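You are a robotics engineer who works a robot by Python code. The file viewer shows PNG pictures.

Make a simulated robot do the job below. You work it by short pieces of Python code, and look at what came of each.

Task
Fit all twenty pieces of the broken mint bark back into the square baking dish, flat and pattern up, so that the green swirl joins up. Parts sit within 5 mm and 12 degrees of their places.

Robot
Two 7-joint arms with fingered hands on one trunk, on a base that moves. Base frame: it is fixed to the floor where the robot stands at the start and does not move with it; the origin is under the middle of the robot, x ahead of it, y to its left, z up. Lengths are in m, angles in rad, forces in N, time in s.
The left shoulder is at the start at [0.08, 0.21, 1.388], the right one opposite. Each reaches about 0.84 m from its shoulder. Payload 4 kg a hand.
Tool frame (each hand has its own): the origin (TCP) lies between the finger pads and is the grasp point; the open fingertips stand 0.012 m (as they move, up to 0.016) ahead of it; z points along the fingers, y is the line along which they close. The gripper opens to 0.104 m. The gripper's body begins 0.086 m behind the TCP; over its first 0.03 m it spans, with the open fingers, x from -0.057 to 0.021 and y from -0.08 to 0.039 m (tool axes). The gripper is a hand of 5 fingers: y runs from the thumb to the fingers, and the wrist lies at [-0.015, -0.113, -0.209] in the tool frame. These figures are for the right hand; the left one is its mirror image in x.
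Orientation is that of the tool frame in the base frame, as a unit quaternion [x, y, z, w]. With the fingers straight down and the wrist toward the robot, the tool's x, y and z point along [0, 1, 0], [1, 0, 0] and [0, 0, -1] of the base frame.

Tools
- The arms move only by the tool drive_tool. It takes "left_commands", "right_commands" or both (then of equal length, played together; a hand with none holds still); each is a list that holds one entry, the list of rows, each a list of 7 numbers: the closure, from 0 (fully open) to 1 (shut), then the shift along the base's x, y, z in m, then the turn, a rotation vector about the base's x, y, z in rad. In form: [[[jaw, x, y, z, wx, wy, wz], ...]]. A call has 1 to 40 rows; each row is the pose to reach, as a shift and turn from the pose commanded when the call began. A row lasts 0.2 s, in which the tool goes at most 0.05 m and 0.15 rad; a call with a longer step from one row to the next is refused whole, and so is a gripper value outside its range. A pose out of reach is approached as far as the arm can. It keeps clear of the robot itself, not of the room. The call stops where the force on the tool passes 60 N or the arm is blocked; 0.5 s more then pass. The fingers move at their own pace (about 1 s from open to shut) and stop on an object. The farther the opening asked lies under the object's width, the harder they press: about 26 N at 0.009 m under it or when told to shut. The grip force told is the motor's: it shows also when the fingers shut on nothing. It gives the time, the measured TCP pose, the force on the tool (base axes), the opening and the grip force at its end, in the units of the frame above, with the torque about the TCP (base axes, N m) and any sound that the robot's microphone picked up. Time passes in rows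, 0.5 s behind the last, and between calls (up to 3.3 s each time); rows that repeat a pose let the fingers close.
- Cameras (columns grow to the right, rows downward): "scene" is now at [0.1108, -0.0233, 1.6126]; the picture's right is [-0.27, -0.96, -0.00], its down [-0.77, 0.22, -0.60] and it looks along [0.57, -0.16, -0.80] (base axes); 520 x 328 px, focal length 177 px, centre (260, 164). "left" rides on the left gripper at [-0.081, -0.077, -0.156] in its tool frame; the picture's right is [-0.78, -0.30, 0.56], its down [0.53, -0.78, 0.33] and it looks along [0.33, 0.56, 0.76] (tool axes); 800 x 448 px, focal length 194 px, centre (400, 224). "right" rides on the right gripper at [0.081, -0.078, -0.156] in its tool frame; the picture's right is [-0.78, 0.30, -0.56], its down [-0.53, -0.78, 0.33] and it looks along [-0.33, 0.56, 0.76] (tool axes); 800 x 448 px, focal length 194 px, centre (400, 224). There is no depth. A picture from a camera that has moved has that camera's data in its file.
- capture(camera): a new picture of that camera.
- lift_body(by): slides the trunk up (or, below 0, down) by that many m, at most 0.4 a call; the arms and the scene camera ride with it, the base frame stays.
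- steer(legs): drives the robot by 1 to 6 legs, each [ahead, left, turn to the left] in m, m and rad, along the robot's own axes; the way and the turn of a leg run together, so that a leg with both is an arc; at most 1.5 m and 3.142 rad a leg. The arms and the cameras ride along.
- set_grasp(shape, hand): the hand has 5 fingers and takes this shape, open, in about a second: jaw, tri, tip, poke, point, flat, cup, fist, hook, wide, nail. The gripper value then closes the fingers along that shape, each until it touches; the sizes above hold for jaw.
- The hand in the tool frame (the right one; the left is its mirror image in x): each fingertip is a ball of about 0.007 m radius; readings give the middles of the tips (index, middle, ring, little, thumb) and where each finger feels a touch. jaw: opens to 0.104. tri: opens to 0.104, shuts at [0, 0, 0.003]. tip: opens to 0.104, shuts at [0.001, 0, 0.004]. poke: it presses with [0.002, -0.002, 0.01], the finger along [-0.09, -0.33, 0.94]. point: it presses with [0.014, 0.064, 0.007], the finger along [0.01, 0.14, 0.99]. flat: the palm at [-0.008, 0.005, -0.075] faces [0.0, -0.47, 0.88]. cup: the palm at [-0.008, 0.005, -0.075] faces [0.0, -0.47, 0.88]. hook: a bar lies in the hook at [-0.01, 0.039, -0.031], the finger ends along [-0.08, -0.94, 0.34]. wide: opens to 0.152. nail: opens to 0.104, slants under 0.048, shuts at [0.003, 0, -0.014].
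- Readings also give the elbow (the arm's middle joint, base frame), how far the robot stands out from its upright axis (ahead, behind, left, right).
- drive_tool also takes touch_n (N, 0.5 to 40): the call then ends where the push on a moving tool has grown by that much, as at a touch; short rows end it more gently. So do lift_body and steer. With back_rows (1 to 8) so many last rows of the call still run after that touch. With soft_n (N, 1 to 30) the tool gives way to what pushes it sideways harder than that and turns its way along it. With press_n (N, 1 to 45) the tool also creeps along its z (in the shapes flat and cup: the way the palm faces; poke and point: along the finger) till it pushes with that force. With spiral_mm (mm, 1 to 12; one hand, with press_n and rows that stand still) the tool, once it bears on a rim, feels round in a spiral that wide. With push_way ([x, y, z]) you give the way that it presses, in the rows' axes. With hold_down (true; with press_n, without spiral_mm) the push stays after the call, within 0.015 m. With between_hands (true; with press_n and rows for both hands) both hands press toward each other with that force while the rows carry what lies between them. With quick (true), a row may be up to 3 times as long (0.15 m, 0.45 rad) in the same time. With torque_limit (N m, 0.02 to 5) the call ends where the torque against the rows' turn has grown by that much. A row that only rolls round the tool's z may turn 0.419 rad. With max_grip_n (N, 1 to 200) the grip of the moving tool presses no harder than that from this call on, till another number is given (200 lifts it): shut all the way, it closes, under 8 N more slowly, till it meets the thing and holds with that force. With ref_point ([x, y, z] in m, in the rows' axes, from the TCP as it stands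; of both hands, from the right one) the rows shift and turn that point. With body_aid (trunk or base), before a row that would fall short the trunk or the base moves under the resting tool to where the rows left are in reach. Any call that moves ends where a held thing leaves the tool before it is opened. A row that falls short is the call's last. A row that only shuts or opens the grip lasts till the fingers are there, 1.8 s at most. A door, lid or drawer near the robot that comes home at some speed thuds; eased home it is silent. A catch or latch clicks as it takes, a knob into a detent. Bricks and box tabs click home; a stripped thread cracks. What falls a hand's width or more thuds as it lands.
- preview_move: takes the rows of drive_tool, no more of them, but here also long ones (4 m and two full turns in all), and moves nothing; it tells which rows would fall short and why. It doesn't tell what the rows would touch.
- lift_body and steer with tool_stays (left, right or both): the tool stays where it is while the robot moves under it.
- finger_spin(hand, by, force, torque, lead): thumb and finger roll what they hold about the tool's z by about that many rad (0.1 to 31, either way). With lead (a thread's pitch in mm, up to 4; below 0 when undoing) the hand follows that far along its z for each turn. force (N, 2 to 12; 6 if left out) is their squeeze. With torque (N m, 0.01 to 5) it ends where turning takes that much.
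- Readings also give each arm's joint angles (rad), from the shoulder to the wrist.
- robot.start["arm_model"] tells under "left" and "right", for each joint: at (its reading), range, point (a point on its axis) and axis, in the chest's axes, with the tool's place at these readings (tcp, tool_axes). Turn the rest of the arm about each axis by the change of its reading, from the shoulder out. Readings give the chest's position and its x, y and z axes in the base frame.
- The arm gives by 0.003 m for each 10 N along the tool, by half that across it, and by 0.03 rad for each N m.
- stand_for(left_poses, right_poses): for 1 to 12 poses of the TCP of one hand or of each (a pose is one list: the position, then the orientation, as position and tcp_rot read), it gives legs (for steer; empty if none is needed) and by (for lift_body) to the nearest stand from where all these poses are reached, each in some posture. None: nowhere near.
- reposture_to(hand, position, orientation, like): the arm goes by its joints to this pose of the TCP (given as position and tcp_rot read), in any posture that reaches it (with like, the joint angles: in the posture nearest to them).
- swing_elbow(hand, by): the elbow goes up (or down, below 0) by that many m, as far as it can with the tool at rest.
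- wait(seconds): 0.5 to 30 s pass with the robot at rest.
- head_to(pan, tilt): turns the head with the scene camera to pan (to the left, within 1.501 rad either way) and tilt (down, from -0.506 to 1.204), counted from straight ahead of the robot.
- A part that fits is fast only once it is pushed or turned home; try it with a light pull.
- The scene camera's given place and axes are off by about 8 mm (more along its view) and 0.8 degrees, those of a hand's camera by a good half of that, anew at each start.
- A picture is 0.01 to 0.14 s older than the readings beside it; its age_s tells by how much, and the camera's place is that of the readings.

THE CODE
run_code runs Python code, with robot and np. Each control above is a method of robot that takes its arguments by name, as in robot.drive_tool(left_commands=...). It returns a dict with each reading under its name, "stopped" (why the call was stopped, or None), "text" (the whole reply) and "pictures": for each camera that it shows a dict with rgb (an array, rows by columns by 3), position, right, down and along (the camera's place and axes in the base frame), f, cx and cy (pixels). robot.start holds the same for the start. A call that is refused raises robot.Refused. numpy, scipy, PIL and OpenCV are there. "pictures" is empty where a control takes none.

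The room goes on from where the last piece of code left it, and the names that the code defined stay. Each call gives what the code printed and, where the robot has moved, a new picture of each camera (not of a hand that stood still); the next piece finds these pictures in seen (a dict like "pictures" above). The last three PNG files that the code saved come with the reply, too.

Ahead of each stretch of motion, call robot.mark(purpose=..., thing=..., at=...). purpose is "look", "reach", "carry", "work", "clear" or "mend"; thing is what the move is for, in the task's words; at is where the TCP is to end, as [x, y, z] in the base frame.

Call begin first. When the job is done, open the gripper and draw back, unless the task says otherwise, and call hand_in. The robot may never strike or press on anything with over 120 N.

Request:
begin()

```text
The code runs in /workdir/runs/start0.
t: 0.0
left_position: [0.5144, -0.0748, 1.2]
left_tcp_rot: [0.707, 0.707, 0.0, -0.002]
left_contact_force: [0.2, -0.3, -0.7]
left_moment: [0.02, 0.02, 0.01]
left_opening: 0.1033
left_grasp_force: 0.0
left_shape: jaw
left_fingertips: [[-0.0057, 0.0577, 0.0033], [0.011, 0.059, 0.0044], [0.0276, 0.0601, 0.0004], [0.0432, 0.0571, -0.0186], [-0.0009, -0.059, 0.0018]]
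left_joint angles: [-0.105, 1.166, -0.984, 1.48, 0.403, -1.82, 1.084]
left_elbow: [0.3528, 0.1983, 1.2592]
right_position: [0.3324, -0.3656, 1.1236]
right_tcp_rot: [0.708, 0.707, -0.001, 0.0]
right_contact_force: [0.2, 0.2, -0.8]
right_moment: [0.03, 0.01, -0.01]
right_opening: 0.1036
right_grasp_force: 0.0
right_shape: jaw
right_fingertips: [[0.0064, 0.0577, 0.0026], [-0.0108, 0.0588, 0.0034], [-0.0285, 0.0588, 0.0007], [-0.0436, 0.0573, -0.0192], [0.0003, -0.0596, 0.0017]]
right_joint angles: [0.637, 0.211, 0.281, 2.246, 0.487, -1.981, -0.62]
right_elbow: [0.118, -0.234, 1.0928]
trunk travel left (down, up): [-0.763, 0.077]
robot x, y, heading: [-0.0004, -0.0019, -0.003]
stands out: [0.59, 0.27, 0.28, 0.43]
chest position: [0.0028, -0.0021, 1.3875]
chest axes: [[1.0, 0.0, -0.0023], [0.0, 1.0, 0.0009], [0.0023, -0.0009, 1.0]]
head pan, tilt: [-0.276, 0.929]
at 0 s; pictures: scene, right, left
```

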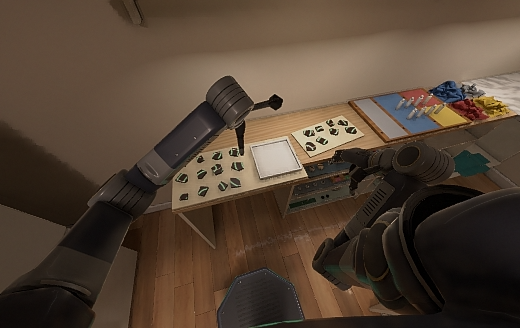

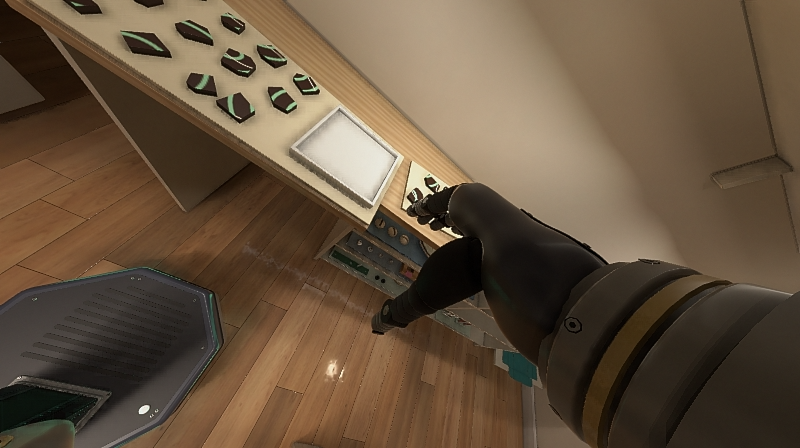

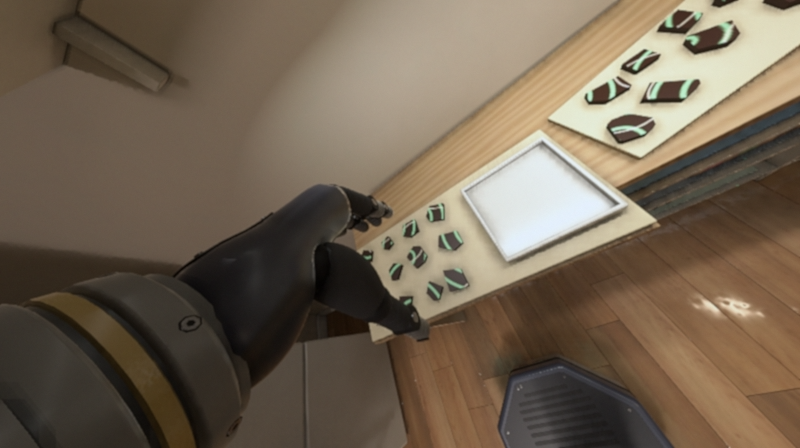

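```python
import numpy as np, cv2, pickle, os
from PIL import Image
print(robot.start.keys())
P=robot.start['pictures']
for k,v in P.items():
    print(k,{a:(b if a!='rgb' else b.shape) for a,b in v.items()})
print(robot.start['arm_model'])
def save(name,img,s=1,interp=cv2.INTER_CUBIC):
    if s!=1: img=cv2.resize(img,None,fx=s,fy=s,interpolation=interp)
    Image.fromarray(np.clip(img,0,255).astype(np.uint8)).save(name)
save('a.png',P['scene']['rgb'][80:230,150:420],5)
save('b.png',P['right']['rgb'][0:260,40:500],3)
save('c.png',P['left']['rgb'][0:350,340:800],3)
print(os.getcwd())
```

```text
dict_keys(['stopped', 'text', 't', 'left_position', 'left_tcp_rot', 'left_contact_force', 'left_moment', 'left_opening', 'left_grasp_force', 'left_shape', 'left_fingertips', 'left_joint angles', 'left_elbow', 'right_position', 'right_tcp_rot', 'right_contact_force', 'right_moment', 'right_opening', 'right_grasp_force', 'right_shape', 'right_fingertips', 'right_joint angles', 'right_elbow', 'trunk travel left (down, up)', 'robot x, y, heading', 'stands out', 'chest position', 'chest axes', 'head pan, tilt', 'pictures', 'arm_model'])
scene {'position': array([ 0.1108, -0.0233,  1.6126]), 'right': array([-2.726e-01, -9.621e-01, -2.000e-04]), 'down': array([-0.7721,  0.2189, -0.5966]), 'along': array([ 0.574 , -0.1625, -0.8026]), 'f': 177.4, 'cx': 260.0, 'cy': 164.0, 'age_s': 0.108, 'rgb': (328, 520, 3)}
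right {'position': array([ 0.2548, -0.2851,  1.2802]), 'right': array([ 0.297 , -0.7761,  0.5563]), 'down': array([-0.7774, -0.5347, -0.331 ]), 'along': array([ 0.5544, -0.3342, -0.7622]), 'f': 194.4, 'cx': 400.0, 'cy': 224.0, 'age_s': 0.103, 'rgb': (448, 800, 3)}
left {'position': array([ 0.4377, -0.1566,  1.3545]), 'right': array([-0.2965, -0.7755, -0.5574]), 'down': array([-0.7775,  0.5349, -0.3307]), 'along': array([ 0.5546,  0.3353, -0.7615]), 'f': 194.4, 'cx': 400.0, 'cy': 224.0, 'age_s': 0.113, 'rgb': (448, 800, 3)}
{'left': {'at': [-0.10402, 1.16553, -0.98506, 1.47934, 0.4023, -1.82073, 1.08437], 'range': [[-1.8675, 1.8675], [-1.15192, 2.16421], [-2.56563, 2.56563], [0.03491, 2.56563], [-2.86234, 2.86234], [-2.00713, 2.00713], [-3.00197, 3.00197]], 'point': [[0.0767, 0.2113, 0.0701], [0.0768, 0.2112, 0.0001], [0.1592, 0.2026, -0.0352], [0.3487, 0.1995, -0.1277], [0.3511, 0.1177, -0.0738], [0.3944, -0.057, 0.0223], [0.4366, -0.057, -0.0335]], 'axis': [[-0.0023, 0.0009, 1.0], [-0.1039, -0.9946, 0.0007], [-0.9149, 0.0958, 0.3921], [-0.3825, -0.5163, -0.7662], [-0.2121, 0.8562, -0.4711], [-0.7041, -0.4682, -0.5339], [-0.6042, -0.0001, 0.7968]], 'slides': [False, False, False, False, False, False, False], 'tcp': [0.5085, -0.072, -0.1866], 'tool_axes': [[-0.0007, 1.0, -0.0004], [1.0, 0.0007, 0.003], [0.003, -0.0004, -1.0]]}, 'right': {'at': [0.63774, 0.21188, 0.2803, 2.24554, 0.48747, -1.9813, -0.61872], 'range': [[-1.8675, 1.8675], [-1.15192, 2.16421], [-2.56563, 2.56563], [0.03491, 2.56563], [-2.86234, 2.86234], [-2.00713, 2.00713], [-3.00197, 3.00197]], 'point': [[0.0767, -0.2087, 0.0705], [0.0768, -0.2088, 0.0005], [0.0922, -0.2201, -0.0875], [0.1164, -0.2309, -0.2968], [0.1403, -0.2702, -0.2102], [0.2124, -0.3786, -0.0531], [0.2547, -0.3787, -0.1089]], 'axis': [[0.0023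, -0.0009, -1.0], [-0.5954, -0.8034, -0.0006], [0.1712, -0.1261, -0.9771], [-0.7893, -0.6111, -0.0594], [0.3535, -0.5314, 0.7698], [-0.4622, -0.8147, -0.3501], [0.6047, -0.0008, -0.7965]], 'slides': [False, False, False, False, False, False, False], 'tcp': [0.3266, -0.3638, -0.2619], 'tool_axes': [[0.0003, 1.0, -0.0007], [1.0, -0.0003, 0.0036], [0.0036, -0.0007, -1.0]]}}
/workdir/runs/start0
at 0 s; pictures: a.png, b.png, c.png
```

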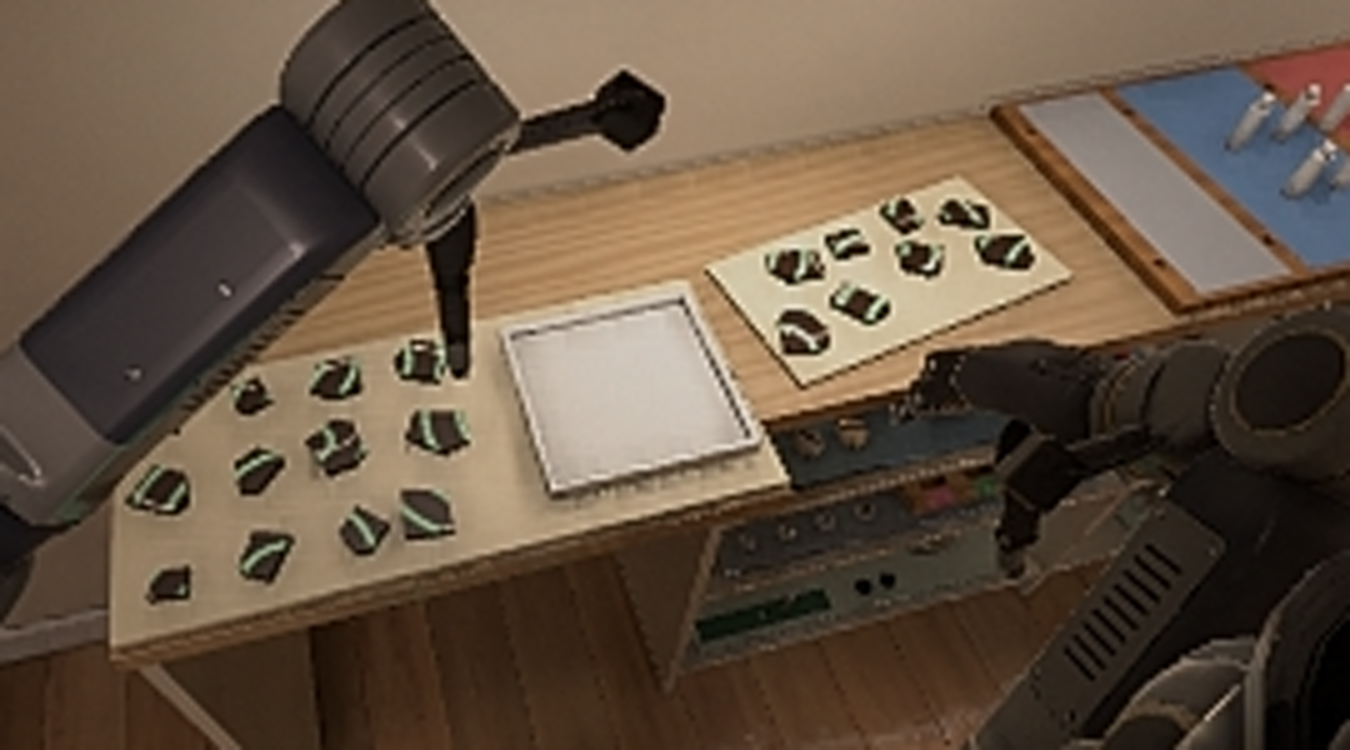

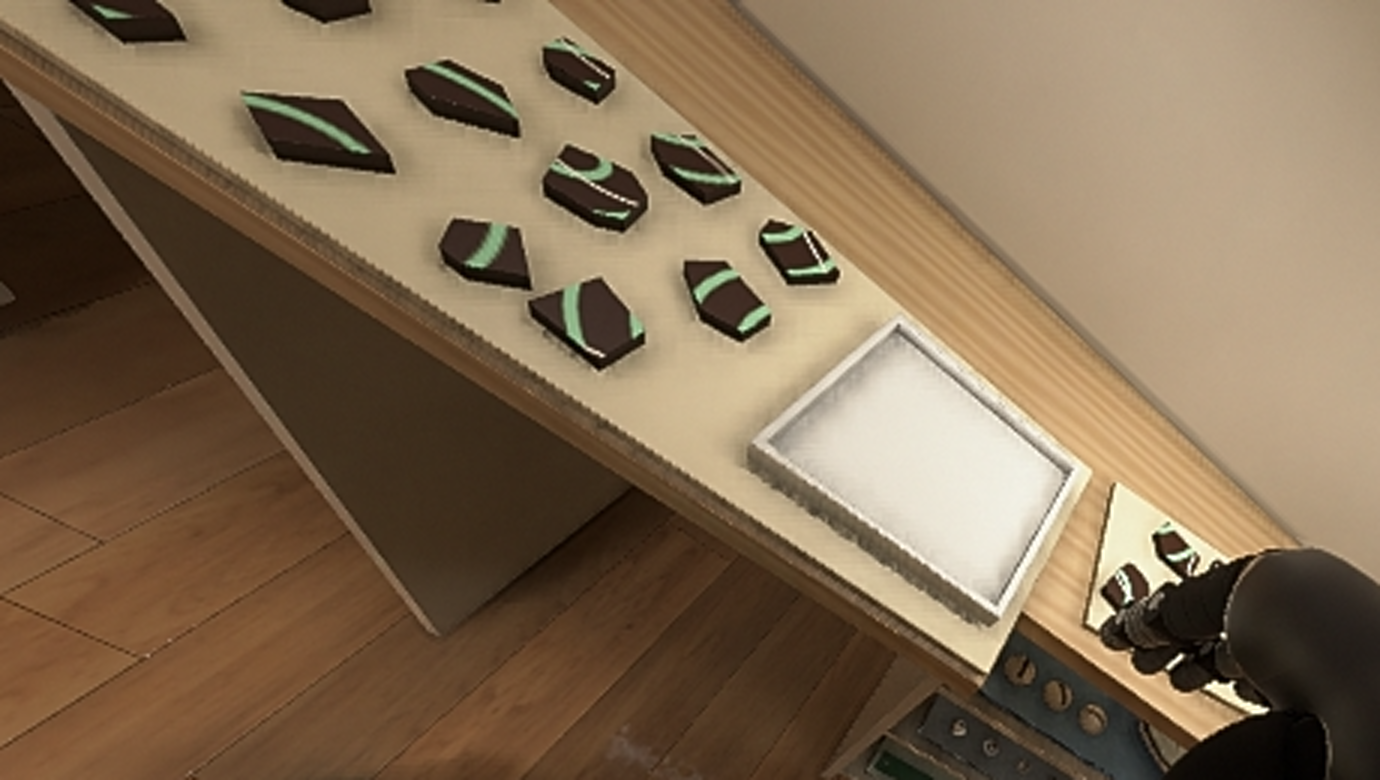

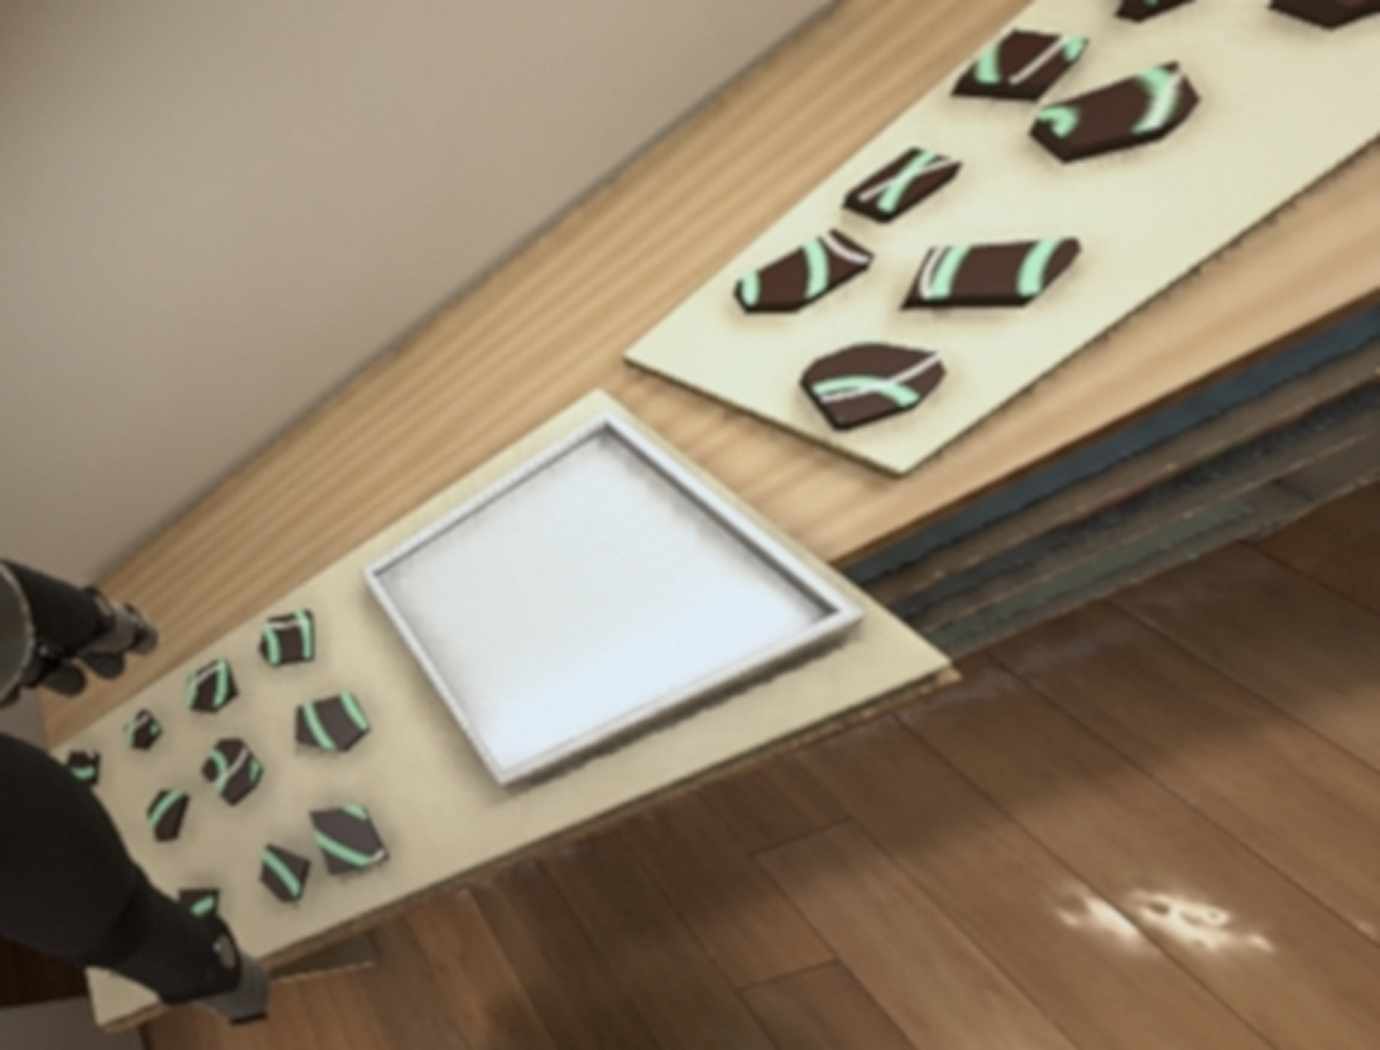

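```python
from scipy.spatial.transform import Rotation as Rot
def ray(c,u,v):
    d=np.array(c['along'])+np.array(c['right'])*(u-c['cx'])/c['f']+np.array(c['down'])*(v-c['cy'])/c['f']
    return d/np.linalg.norm(d)
def tri(obs):
    A=np.zeros((3,3));b=np.zeros(3)
    for c,u,v in obs:
        d=ray(c,u,v);M=np.eye(3)-np.outer(d,d);A+=M;b+=M@np.array(c['position'])
    p=np.linalg.solve(A,b)
    return p,[np.linalg.norm(np.cross(p-c['position'],ray(c,u,v))).round(4) for c,u,v in obs]
def proj(c,p):
    d=np.asarray(p)-c['position']
    z=d@c['along']
    return np.stack([c['cx']+c['f']*(d@c['right'])/z,c['cy']+c['f']*(d@c['down'])/z],-1)
def onz(c,u,v,z):
    d=ray(c,u,v);return c['position']+d*(z-c['position'][2])/d[2]
S=[(500,325),(690,285),(765,440),(553,492),(706,270),(805,386),(790,486)]
R_=[(898,318),(1092,470),(997,612),(750,442),(1115,483),(1085,627),(990,672)]
L=[(362,572),(606,408),(864,614),(502,785),(624,357),(903,474),(952,662)]
for s,r,l in zip(S,R_,L):
    print(tri([(P['scene'],150+s[0]/5,80+s[1]/5),(P['right'],40+r[0]/3,r[1]/3),(P['left'],340+l[0]/3,l[1]/3)]))
def ortho(c,z,x0,x1,y0,y1,res):
    # image: up = +x, left = +y ; pixel centres
    xs=x1-(np.arange(int(round((x1-x0)/res)))+.5)*res; ys=y1-(np.arange(int(round((y1-y0)/res)))+.5)*res
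    X,Y=np.meshgrid(xs,ys,indexing='ij')
    p=np.stack([X,Y,np.full_like(X,z)],-1)
    uv=proj(c,p)-0.5
    uv[((p-c['position'])@c['along'])<0.01]=-100
    return cv2.remap(c['rgb'],uv[...,0].astype(np.float32),uv[...,1].astype(np.float32),cv2.INTER_CUBIC)
```

```text
(array([ 0.76828244, -0.15548674,  0.8781039 ]), [np.float64(0.0082), np.float64(0.0025), np.float64(0.0065)])
(array([ 0.76305479, -0.37930547,  0.88784142]), [np.float64(0.007), np.float64(0.0073), np.float64(0.0086)])
(array([ 0.53182454, -0.36188839,  0.90532273]), [np.float64(0.0036), np.float64(0.0024), np.float64(0.0021)])
(array([ 0.54003513, -0.15188914,  0.89031336]), [np.float64(0.0047), np.float64(0.003), np.float64(0.0039)])
(array([ 0.80779764, -0.42134443,  0.86279272]), [np.float64(0.006), np.float64(0.003), np.float64(0.0041)])
(array([ 0.60417531, -0.45047482,  0.86968764]), [np.float64(0.0063), np.float64(0.0041), np.float64(0.0033)])
(array([ 0.49664468, -0.38290955,  0.87332531]), [np.float64(0.0046), np.float64(0.0051), np.float64(0.0025)])
at 0 s; pictures: none, as the robot has not moved
```

```python
ims=[ortho(P[k],0.878,0.4,1.05,-0.95,0.45,0.001) for k in ['scene','right','left']]
for i,im in enumerate(ims):
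    im=im.copy()
    for y in np.arange(-0.9,0.45,0.1):
        u=int((0.45-y)/0.001);cv2.line(im,(u,0),(u,10),(255,255,0),1);cv2.putText(im,'%.1f'%y,(u-10,22),0,0.4,(255,255,0))
    for x in np.arange(0.4,1.05,0.1):
        v=int((1.05-x)/0.001);cv2.line(im,(0,v),(10,v),(255,255,0),1);cv2.putText(im,'%.1f'%x,(12,v+4),0,0.4,(255,255,0))
    save('abc'[i]+'.png',im)
```

```text
at 0 s; pictures: a.png, b.png, c.png
```

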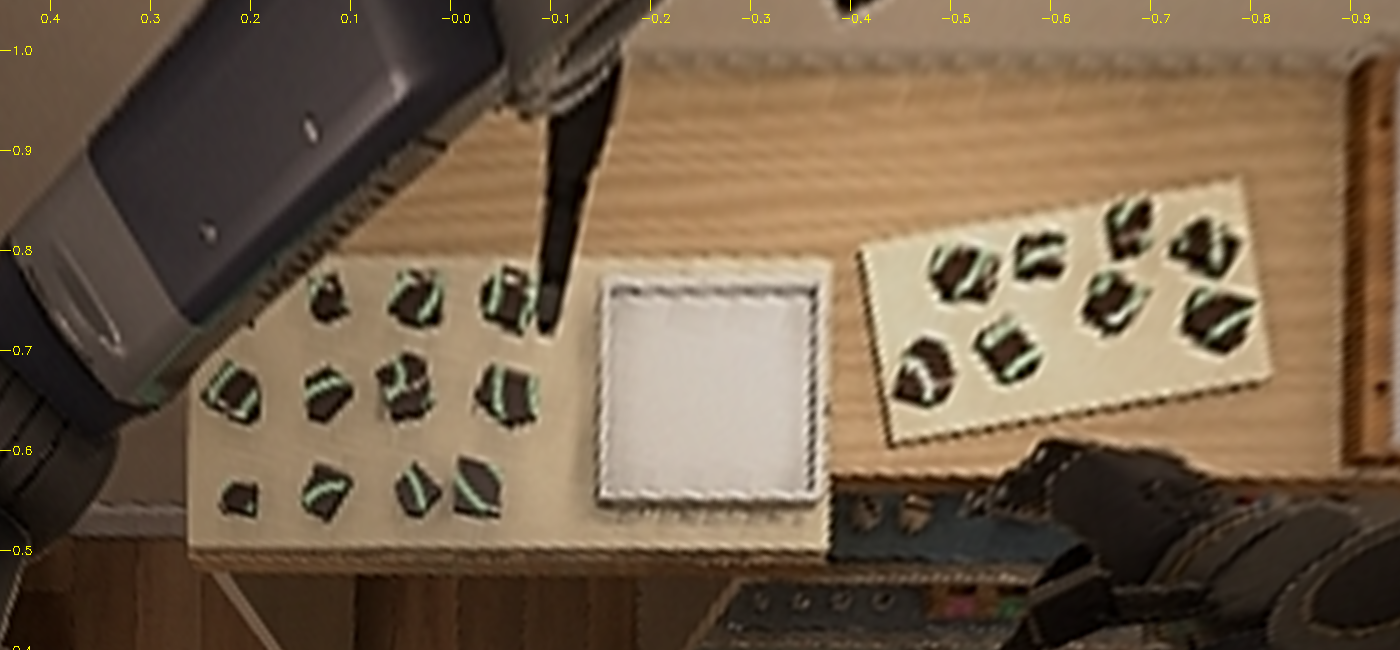

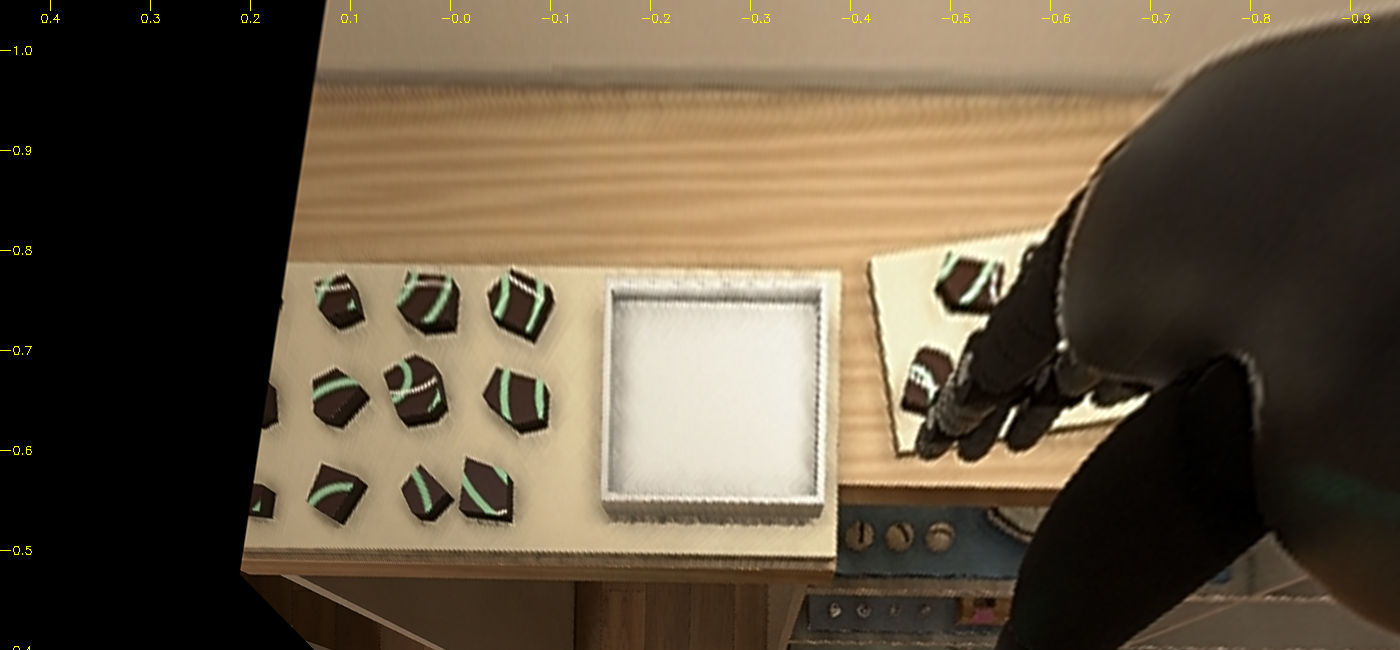

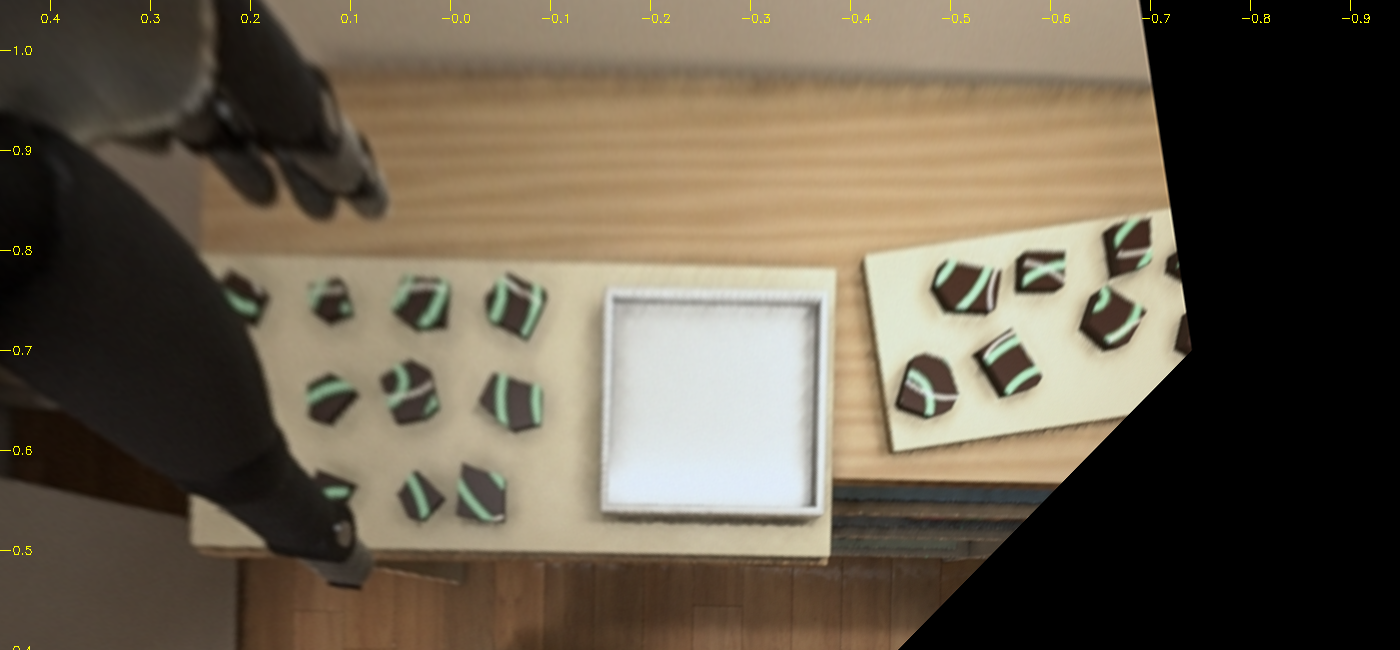

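```python
AM=robot.start['arm_model']
def skew(a): return np.array([[0,-a[2],a[1]],[a[2],0,-a[0]],[-a[1],a[0],0]])
class Arm:
    def __init__(s,m):
        s.q0=np.array(m['at']);s.rg=np.array(m['range']);s.pt=np.array(m['point']);s.ax=np.array(m['axis']);s.ax/=np.linalg.norm(s.ax,axis=1)[:,None]
        s.tcp=np.array(m['tcp']);s.R=Rot.from_matrix(np.array(m['tool_axes']).T).as_matrix()
        s.K=[skew(a) for a in s.ax];s.K2=[k@k for k in s.K]
    def fk(s,q):
        R=np.eye(3);t=np.zeros(3);pts=np.zeros((7,3));axs=np.zeros((7,3))
        for i in range(7):
            pts[i]=R@s.pt[i]+t;axs[i]=R@s.ax[i]
            d=q[i]-s.q0[i];Ri=np.eye(3)+np.sin(d)*s.K[i]+(1-np.cos(d))*s.K2[i]
            t=t+R@(s.pt[i]-Ri@s.pt[i]);R=R@Ri
        return R@s.tcp+t,R@s.R,pts,axs
    def ik(s,p,R,q,n=60,mg=0.05):
        q=np.array(q,float);lo=s.rg[:,0]+mg;hi=s.rg[:,1]-mg
        for it in range(n):
            pp,RR,pts,axs=s.fk(q)
            E=R@RR.T;w=np.array([E[2,1]-E[1,2],E[0,2]-E[2,0],E[1,0]-E[0,1]])/2
            sn=np.linalg.norm(w);an=np.arctan2(sn,(np.trace(E)-1)/2)
            if sn>1e-9:w=w/sn*an
            e=np.r_[p-pp,0.3*w]
            if np.linalg.norm(e)<3e-4: return q,True
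            J=np.r_[np.cross(axs,pp-pts).T,0.3*axs.T]
            W=np.ones(7)
            for k in range(3):
                Jw=J*W;dq=W*(Jw.T@np.linalg.solve(Jw@Jw.T+1e-4*np.eye(6),e))
                bad=((q<=lo+1e-6)&(dq<0))|((q>=hi-1e-6)&(dq>0))
                if not bad.any():break
                W[bad]=0
            m=np.abs(dq).max()
            if m>0.3:dq*=0.3/m
            q=np.clip(q+dq,lo,hi)
        return q,False
ARM={k:Arm(AM[k]) for k in AM}
R0=np.array([[0,1,0],[1,0,0],[0,0,-1.]])
def Rz(a): return np.array([[np.cos(a),-np.sin(a),0],[np.sin(a),np.cos(a),0],[0,0,1]])
def Rdown(yaw): return Rz(yaw)@R0
def yawrange(h,p,chest,step=10):
    A=ARM[h];pc=np.array(p)-chest
    best=None
    for y0 in ([0,30,-30,60,-60]):
        q,ok=A.ik(pc,Rdown(np.radians(y0)),ARM['right'].q0*(np.array([-1,1,-1,1,-1,1,-1]) if h=='left' else 1),n=100)
        if ok:break
    if not ok:return None
    out=[]
    for sg in(-1,1):
        qq=q;y=y0
        while abs(y)<270:
            q2,ok=A.ik(pc,Rdown(np.radians(y+sg*step)),qq)
            if not ok:break
            qq=q2;y+=sg*step
        out.append(y)
    return out
import time
t=time.time()
for bx in(0.1,0.2,0.28):
  for cz in(1.3875,1.3,1.2):
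    ch=np.array([bx,-0.26,cz])
    print(bx,cz,'R',[yawrange('right',[x,y,0.88],ch) for x,y in[(0.57,-0.18),(0.74,-0.18),(0.57,-0.34),(0.74,-0.34),(0.67,-0.48),(0.82,-0.68),(0.73,-0.77)]])
    print('        L',[yawrange('left',[x,y,0.88],ch) for x,y in[(0.55,-0.03),(0.75,-0.06),(0.55,0.21),(0.75,0.21)]])
print(time.time()-t)
save('a.png',ortho(P['scene'],0.22,-0.3,0.8,-0.9,0.5,0.002))
save('b.png',ortho(P['right'],0.22,-0.3,0.8,-0.9,0.5,0.002))
save('c.png',ortho(P['left'],0.22,-0.3,0.8,-0.9,0.5,0.002))
```

```text
0.1 1.3875 R [[-70, 120], None, [-140, 160], [-40, 50], [-100, 80], None, [-40, -30]]
        L [[-180, 180], [-40, 60], [-70, 160], [20, 40]]
0.1 1.3 R [[-90, 150], [-20, 60], [-160, 200], [-60, 80], [-120, 110], None, [-80, 10]]
        L [[-200, 200], [-70, 80], [-110, 190], [-10, 80]]
0.1 1.2 R [[-110, 170], [-40, 80], [-170, 210], [-80, 90], [-150, 130], [-60, 0], [-90, 20]]
        L [[-210, 200], [-80, 90], [-140, 210], [-30, 90]]
0.2 1.3875 R [[-110, 190], [-40, 90], [-110, 230], [-90, 110], [-170, 170], [-70, 20], [-110, 20]]
        L [[-100, 220], [-100, 110], [-80, 220], [-30, 100]]
0.2 1.3 R [[-140, 230], [-60, 110], [-180, 240], [-120, 130], [-190, 190], [-100, 40], [-130, 50]]
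        L [[-230, 230], [-120, 140], [-160, 240], [-50, 130]]
0.2 1.2 R [[-150, 240], [-80, 130], [-190, 250], [-140, 160], [-200, 200], [-110, 50], [-140, 60]]
        L [[-230, 230], [-160, 160], [-160, 240], [-70, 140]]
0.28 1.3875 R [[-120, 240], [-70, 130], [-160, 270], [-150, 180], [-200, 210], [-120, 50], [-140, 50]]
        L [[-150, 160], [-170, 170], [-150, 250], [-60, 140]]
0.28 1.3 R [[-140, 260], [-100, 150], [-170, 270], [-160, 210], [-210, 220], [-140, 70], [-170, 80]]
        L [[-150, 150], [-190, 180], [-160, 260], [-90, 170]]
0.28 1.2 R [[-40, 270], [-120, 180], [-120, 270], [-170, 220], [-220, 220], [-160, 90], [-200, 110]]
        L [[-130, -10], [-200, 190], [-30, 270], [-130, 200]]
10.768943071365356
at 0 s; pictures: a.png, b.png, c.png
```

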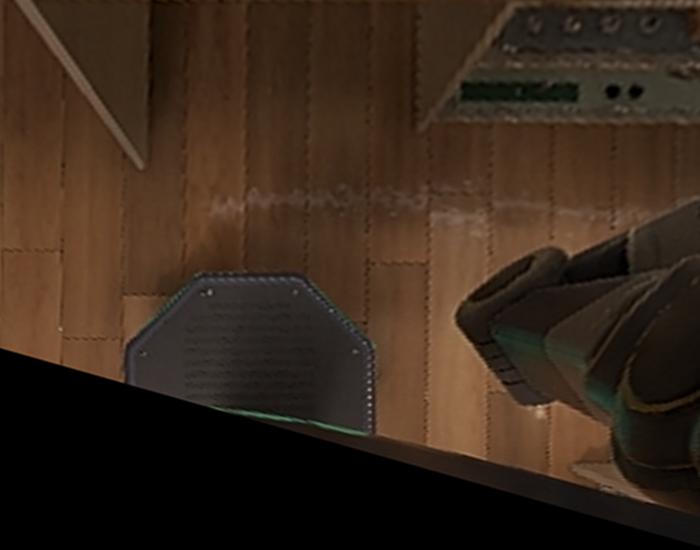

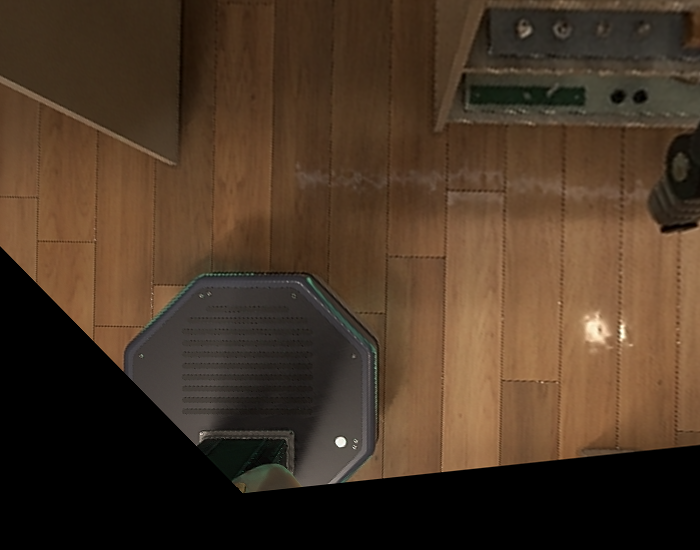

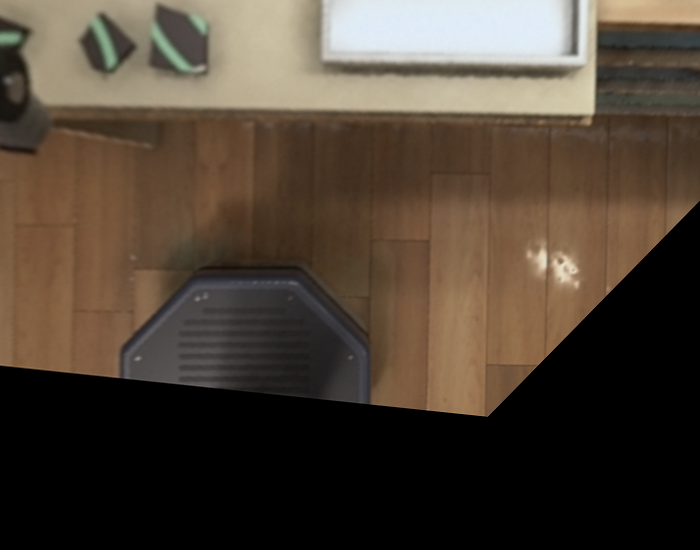

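```python
LOG=[]  # all pictures with hand pose
def keep(r,tag=''):
    for k,c in r['pictures'].items():
        c=dict(c);c['cam']=k;c['tag']=tag;c['t']=r.get('t')
        for h in('left','right'):
            if h+'_position' in r:
                c[h+'_p']=np.array(r[h+'_position']);c[h+'_q']=np.array(r[h+'_tcp_rot']);c[h+'_tips']=r.get(h+'_fingertips');c[h+'_open']=r.get(h+'_opening')
        LOG.append(c)
keep(robot.start,'start')
robot.mark(purpose='reach',thing='the pieces of mint bark and the baking dish',at=[0.55,-0.625,1.04])
r=robot.steer(legs=[[0.22,-0.255,0.0]])
print(r['text'])
r=robot.lift_body(by=-0.08)
print(r['text'])
print(r.keys(),r['pictures'].keys())
```

```text
t: 2.7
left_position: [0.7392, -0.3299, 1.1992]
left_tcp_rot: [0.706, 0.708, 0.0, -0.002]
left_contact_force: [-0.1, -0.2, 0.5]
left_moment: [-0.01, -0.01, -0.01]
left_opening: 0.1033
left_grasp_force: 0.0
left_shape: jaw
left_fingertips: [[-0.0057, 0.0577, 0.0033], [0.011, 0.059, 0.0044], [0.0276, 0.0601, 0.0004], [0.0432, 0.0571, -0.0186], [-0.0009, -0.059, 0.0018]]
left_joint angles: [-0.105, 1.166, -0.984, 1.478, 0.403, -1.822, 1.084]
left_elbow: [0.5738, -0.0589, 1.2586]
right_position: [0.558, -0.6223, 1.1232]
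right_tcp_rot: [0.706, 0.708, 0.0, -0.002]
right_contact_force: [-0.3, -0.4, -0.7]
right_moment: [-0.02, -0.02, 0.01]
right_opening: 0.1036
right_grasp_force: 0.1
right_shape: jaw
right_fingertips: [[0.0064, 0.0577, 0.0026], [-0.0108, 0.0588, 0.0034], [-0.0285, 0.0588, 0.0007], [-0.0436, 0.0573, -0.0192], [0.0003, -0.0596, 0.0017]]
right_joint angles: [0.637, 0.213, 0.279, 2.244, 0.487, -1.983, -0.618]
right_elbow: [0.3438, -0.4914, 1.0905]
trunk travel left (down, up): [-0.763, 0.077]
robot x, y, heading: [0.2245, -0.2573, 0.004]
stands out: [0.591, 0.27, 0.278, 0.432]
chest position: [0.2286, -0.2593, 1.3879]
chest axes: [[1.0, 0.0031, -0.0031], [-0.0031, 1.0, 0.002], [0.0031, -0.002, 1.0]]
head pan, tilt: [-0.276, 0.929]
t: 4.3
left_position: [0.7388, -0.3282, 1.1201]
left_tcp_rot: [0.706, 0.708, 0.0, -0.001]
left_contact_force: [-0.2, 0.3, -0.8]
left_moment: [-0.03, -0.03, 0.0]
left_opening: 0.1033
left_grasp_force: 0.0
left_shape: jaw
left_fingertips: [[-0.0057, 0.0577, 0.0033], [0.011, 0.059, 0.0044], [0.0276, 0.0601, 0.0004], [0.0432, 0.0571, -0.0186], [-0.0009, -0.059, 0.0018]]
left_joint angles: [-0.105, 1.166, -0.983, 1.478, 0.401, -1.822, 1.082]
left_elbow: [0.5723, -0.0563, 1.178]
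right_position: [0.5594, -0.6201, 1.0459]
right_tcp_rot: [0.706, 0.708, 0.0, -0.001]
right_contact_force: [-0.3, -0.4, 0.6]
right_moment: [-0.01, 0.0, 0.0]
right_opening: 0.1036
right_grasp_force: 0.1
right_shape: jaw
right_fingertips: [[0.0064, 0.0577, 0.0026], [-0.0108, 0.0588, 0.0034], [-0.0285, 0.0588, 0.0007], [-0.0436, 0.0573, -0.0192], [0.0003, -0.0596, 0.0017]]
right_joint angles: [0.644, 0.215, 0.272, 2.244, 0.489, -1.983, -0.616]
right_elbow: [0.3439, -0.4885, 1.0121]
trunk travel left (down, up): [-0.683, 0.157]
robot x, y, heading: [0.2245, -0.2573, 0.004]
stands out: [0.59, 0.27, 0.28, 0.43]
chest position: [0.2267, -0.257, 1.3084]
chest axes: [[1.0, 0.0032, -0.0022], [-0.0032, 1.0, 0.0009], [0.0022, -0.0009, 1.0]]
head pan, tilt: [-0.276, 0.929]
dict_keys(['stopped', 'text', 't', 'left_position', 'left_tcp_rot', 'left_contact_force', 'left_moment', 'left_opening', 'left_grasp_force', 'left_shape', 'left_fingertips', 'left_joint angles', 'left_elbow', 'right_position', 'right_tcp_rot', 'right_contact_force', 'right_moment', 'right_opening', 'right_grasp_force', 'right_shape', 'right_fingertips', 'right_joint angles', 'right_elbow', 'trunk travel left (down, up)', 'robot x, y, heading', 'stands out', 'chest position', 'chest axes', 'head pan, tilt', 'pictures']) dict_keys([])
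at 4 s; pictures: scene, right, left
```

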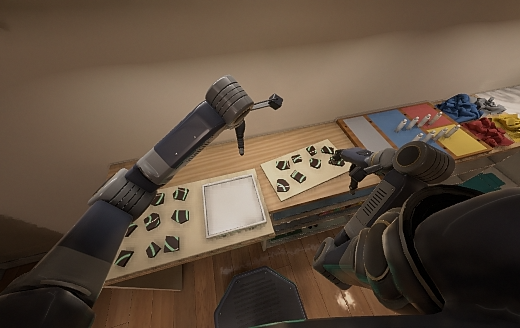

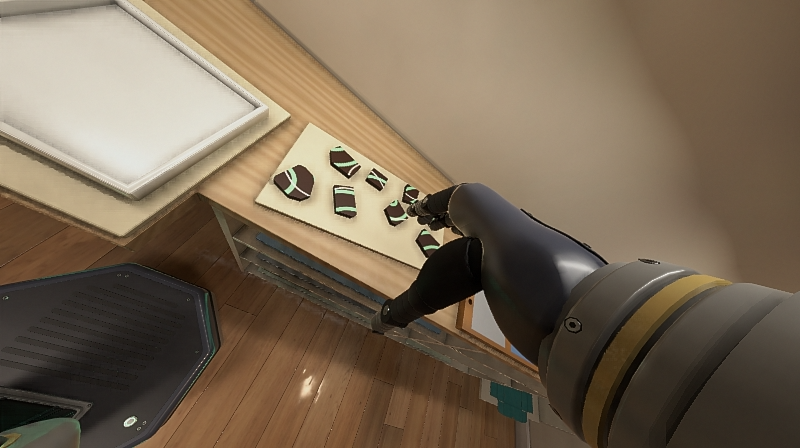

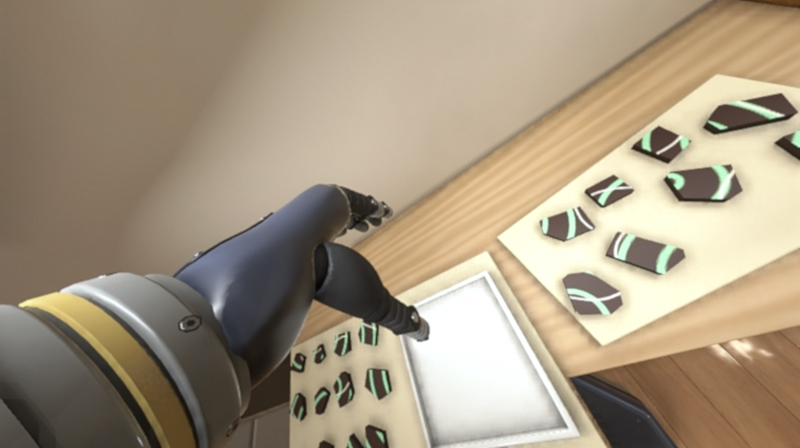

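```python
ST=r
def cap(cam,tag=''):
    global ST
    r=robot.capture(camera=cam)
    return r
rr=cap('right');print(rr.keys());print(rr['text'])
```

```text
dict_keys(['stopped', 'text', 'taken', 'pictures'])
taken
at 4 s; pictures: none, as the robot has not moved
```

```python
def cap(cam,tag='',n=1):
    ims=[]
    for i in range(n):
        c=dict(robot.capture(camera=cam)['pictures'][cam]);ims.append(c['rgb'].astype(np.float32))
    c['rgb']=np.clip(np.mean(ims,0)+.5,0,255).astype(np.uint8)
    c['cam']=cam;c['tag']=tag;c['id']=len(LOG);c['t']=ST['t']
    for h in('left','right'):
        c[h+'_p']=np.array(ST[h+'_position']);c[h+'_q']=np.array(ST[h+'_tcp_rot']);c[h+'_tips']=ST.get(h+'_fingertips');c[h+'_open']=ST.get(h+'_opening');c[h+'_j']=ST.get(h+'_joint angles')
    LOG.append(c);return c
c1=cap('right','stand');c2=cap('left','stand');c3=cap('scene','stand')
print(np.abs(c1['rgb'].astype(int)-rr['pictures']['right']['rgb']).mean())
MOUNT={}
for c in LOG:
    h=c['cam']
    if h=='scene':continue
    R=Rot.from_quat(c[h+'_q']).as_matrix()
    Rc=np.array([c['right'],c['down'],c['along']]).T
    print(h,R.T@(c['position']-c[h+'_p']),(R.T@Rc).T.round(4).tolist())
    MOUNT[h]=(R.T@(c['position']-c[h+'_p']),Rot.from_matrix(R.T@Rc).as_matrix())
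save('a.png',np.clip((c1['rgb'][160:360,340:520]/255.)**0.6*255,0,255),6)
save('b.png',ortho(c1,0.878,0.4,1.05,-0.95,0.45,0.001))
save('c.png',ortho(c2,0.878,0.4,1.05,-0.95,0.45,0.001))
```

```text
3.860206473214286
right [ 0.08016874 -0.07793489 -0.15660363] [[-0.7765, 0.2973, -0.5556], [-0.5353, -0.7762, 0.3329], [-0.3323, 0.5559, 0.7619]]
left [-0.08136292 -0.07713708 -0.15451319] [[-0.7771, -0.2949, 0.556], [0.534, -0.7766, 0.3344], [0.3331, 0.5568, 0.7609]]
right [ 0.08074466 -0.08019002 -0.15387268] [[-0.7756, 0.2967, -0.5572], [-0.5356, -0.7765, 0.3319], [-0.3342, 0.5558, 0.7611]]
left [-0.08186527 -0.07655102 -0.15470814] [[-0.777, -0.2946, 0.5564], [0.5329, -0.7781, 0.3325], [0.335, 0.5549, 0.7615]]
at 4 s; pictures: a.png, b.png, c.png
```

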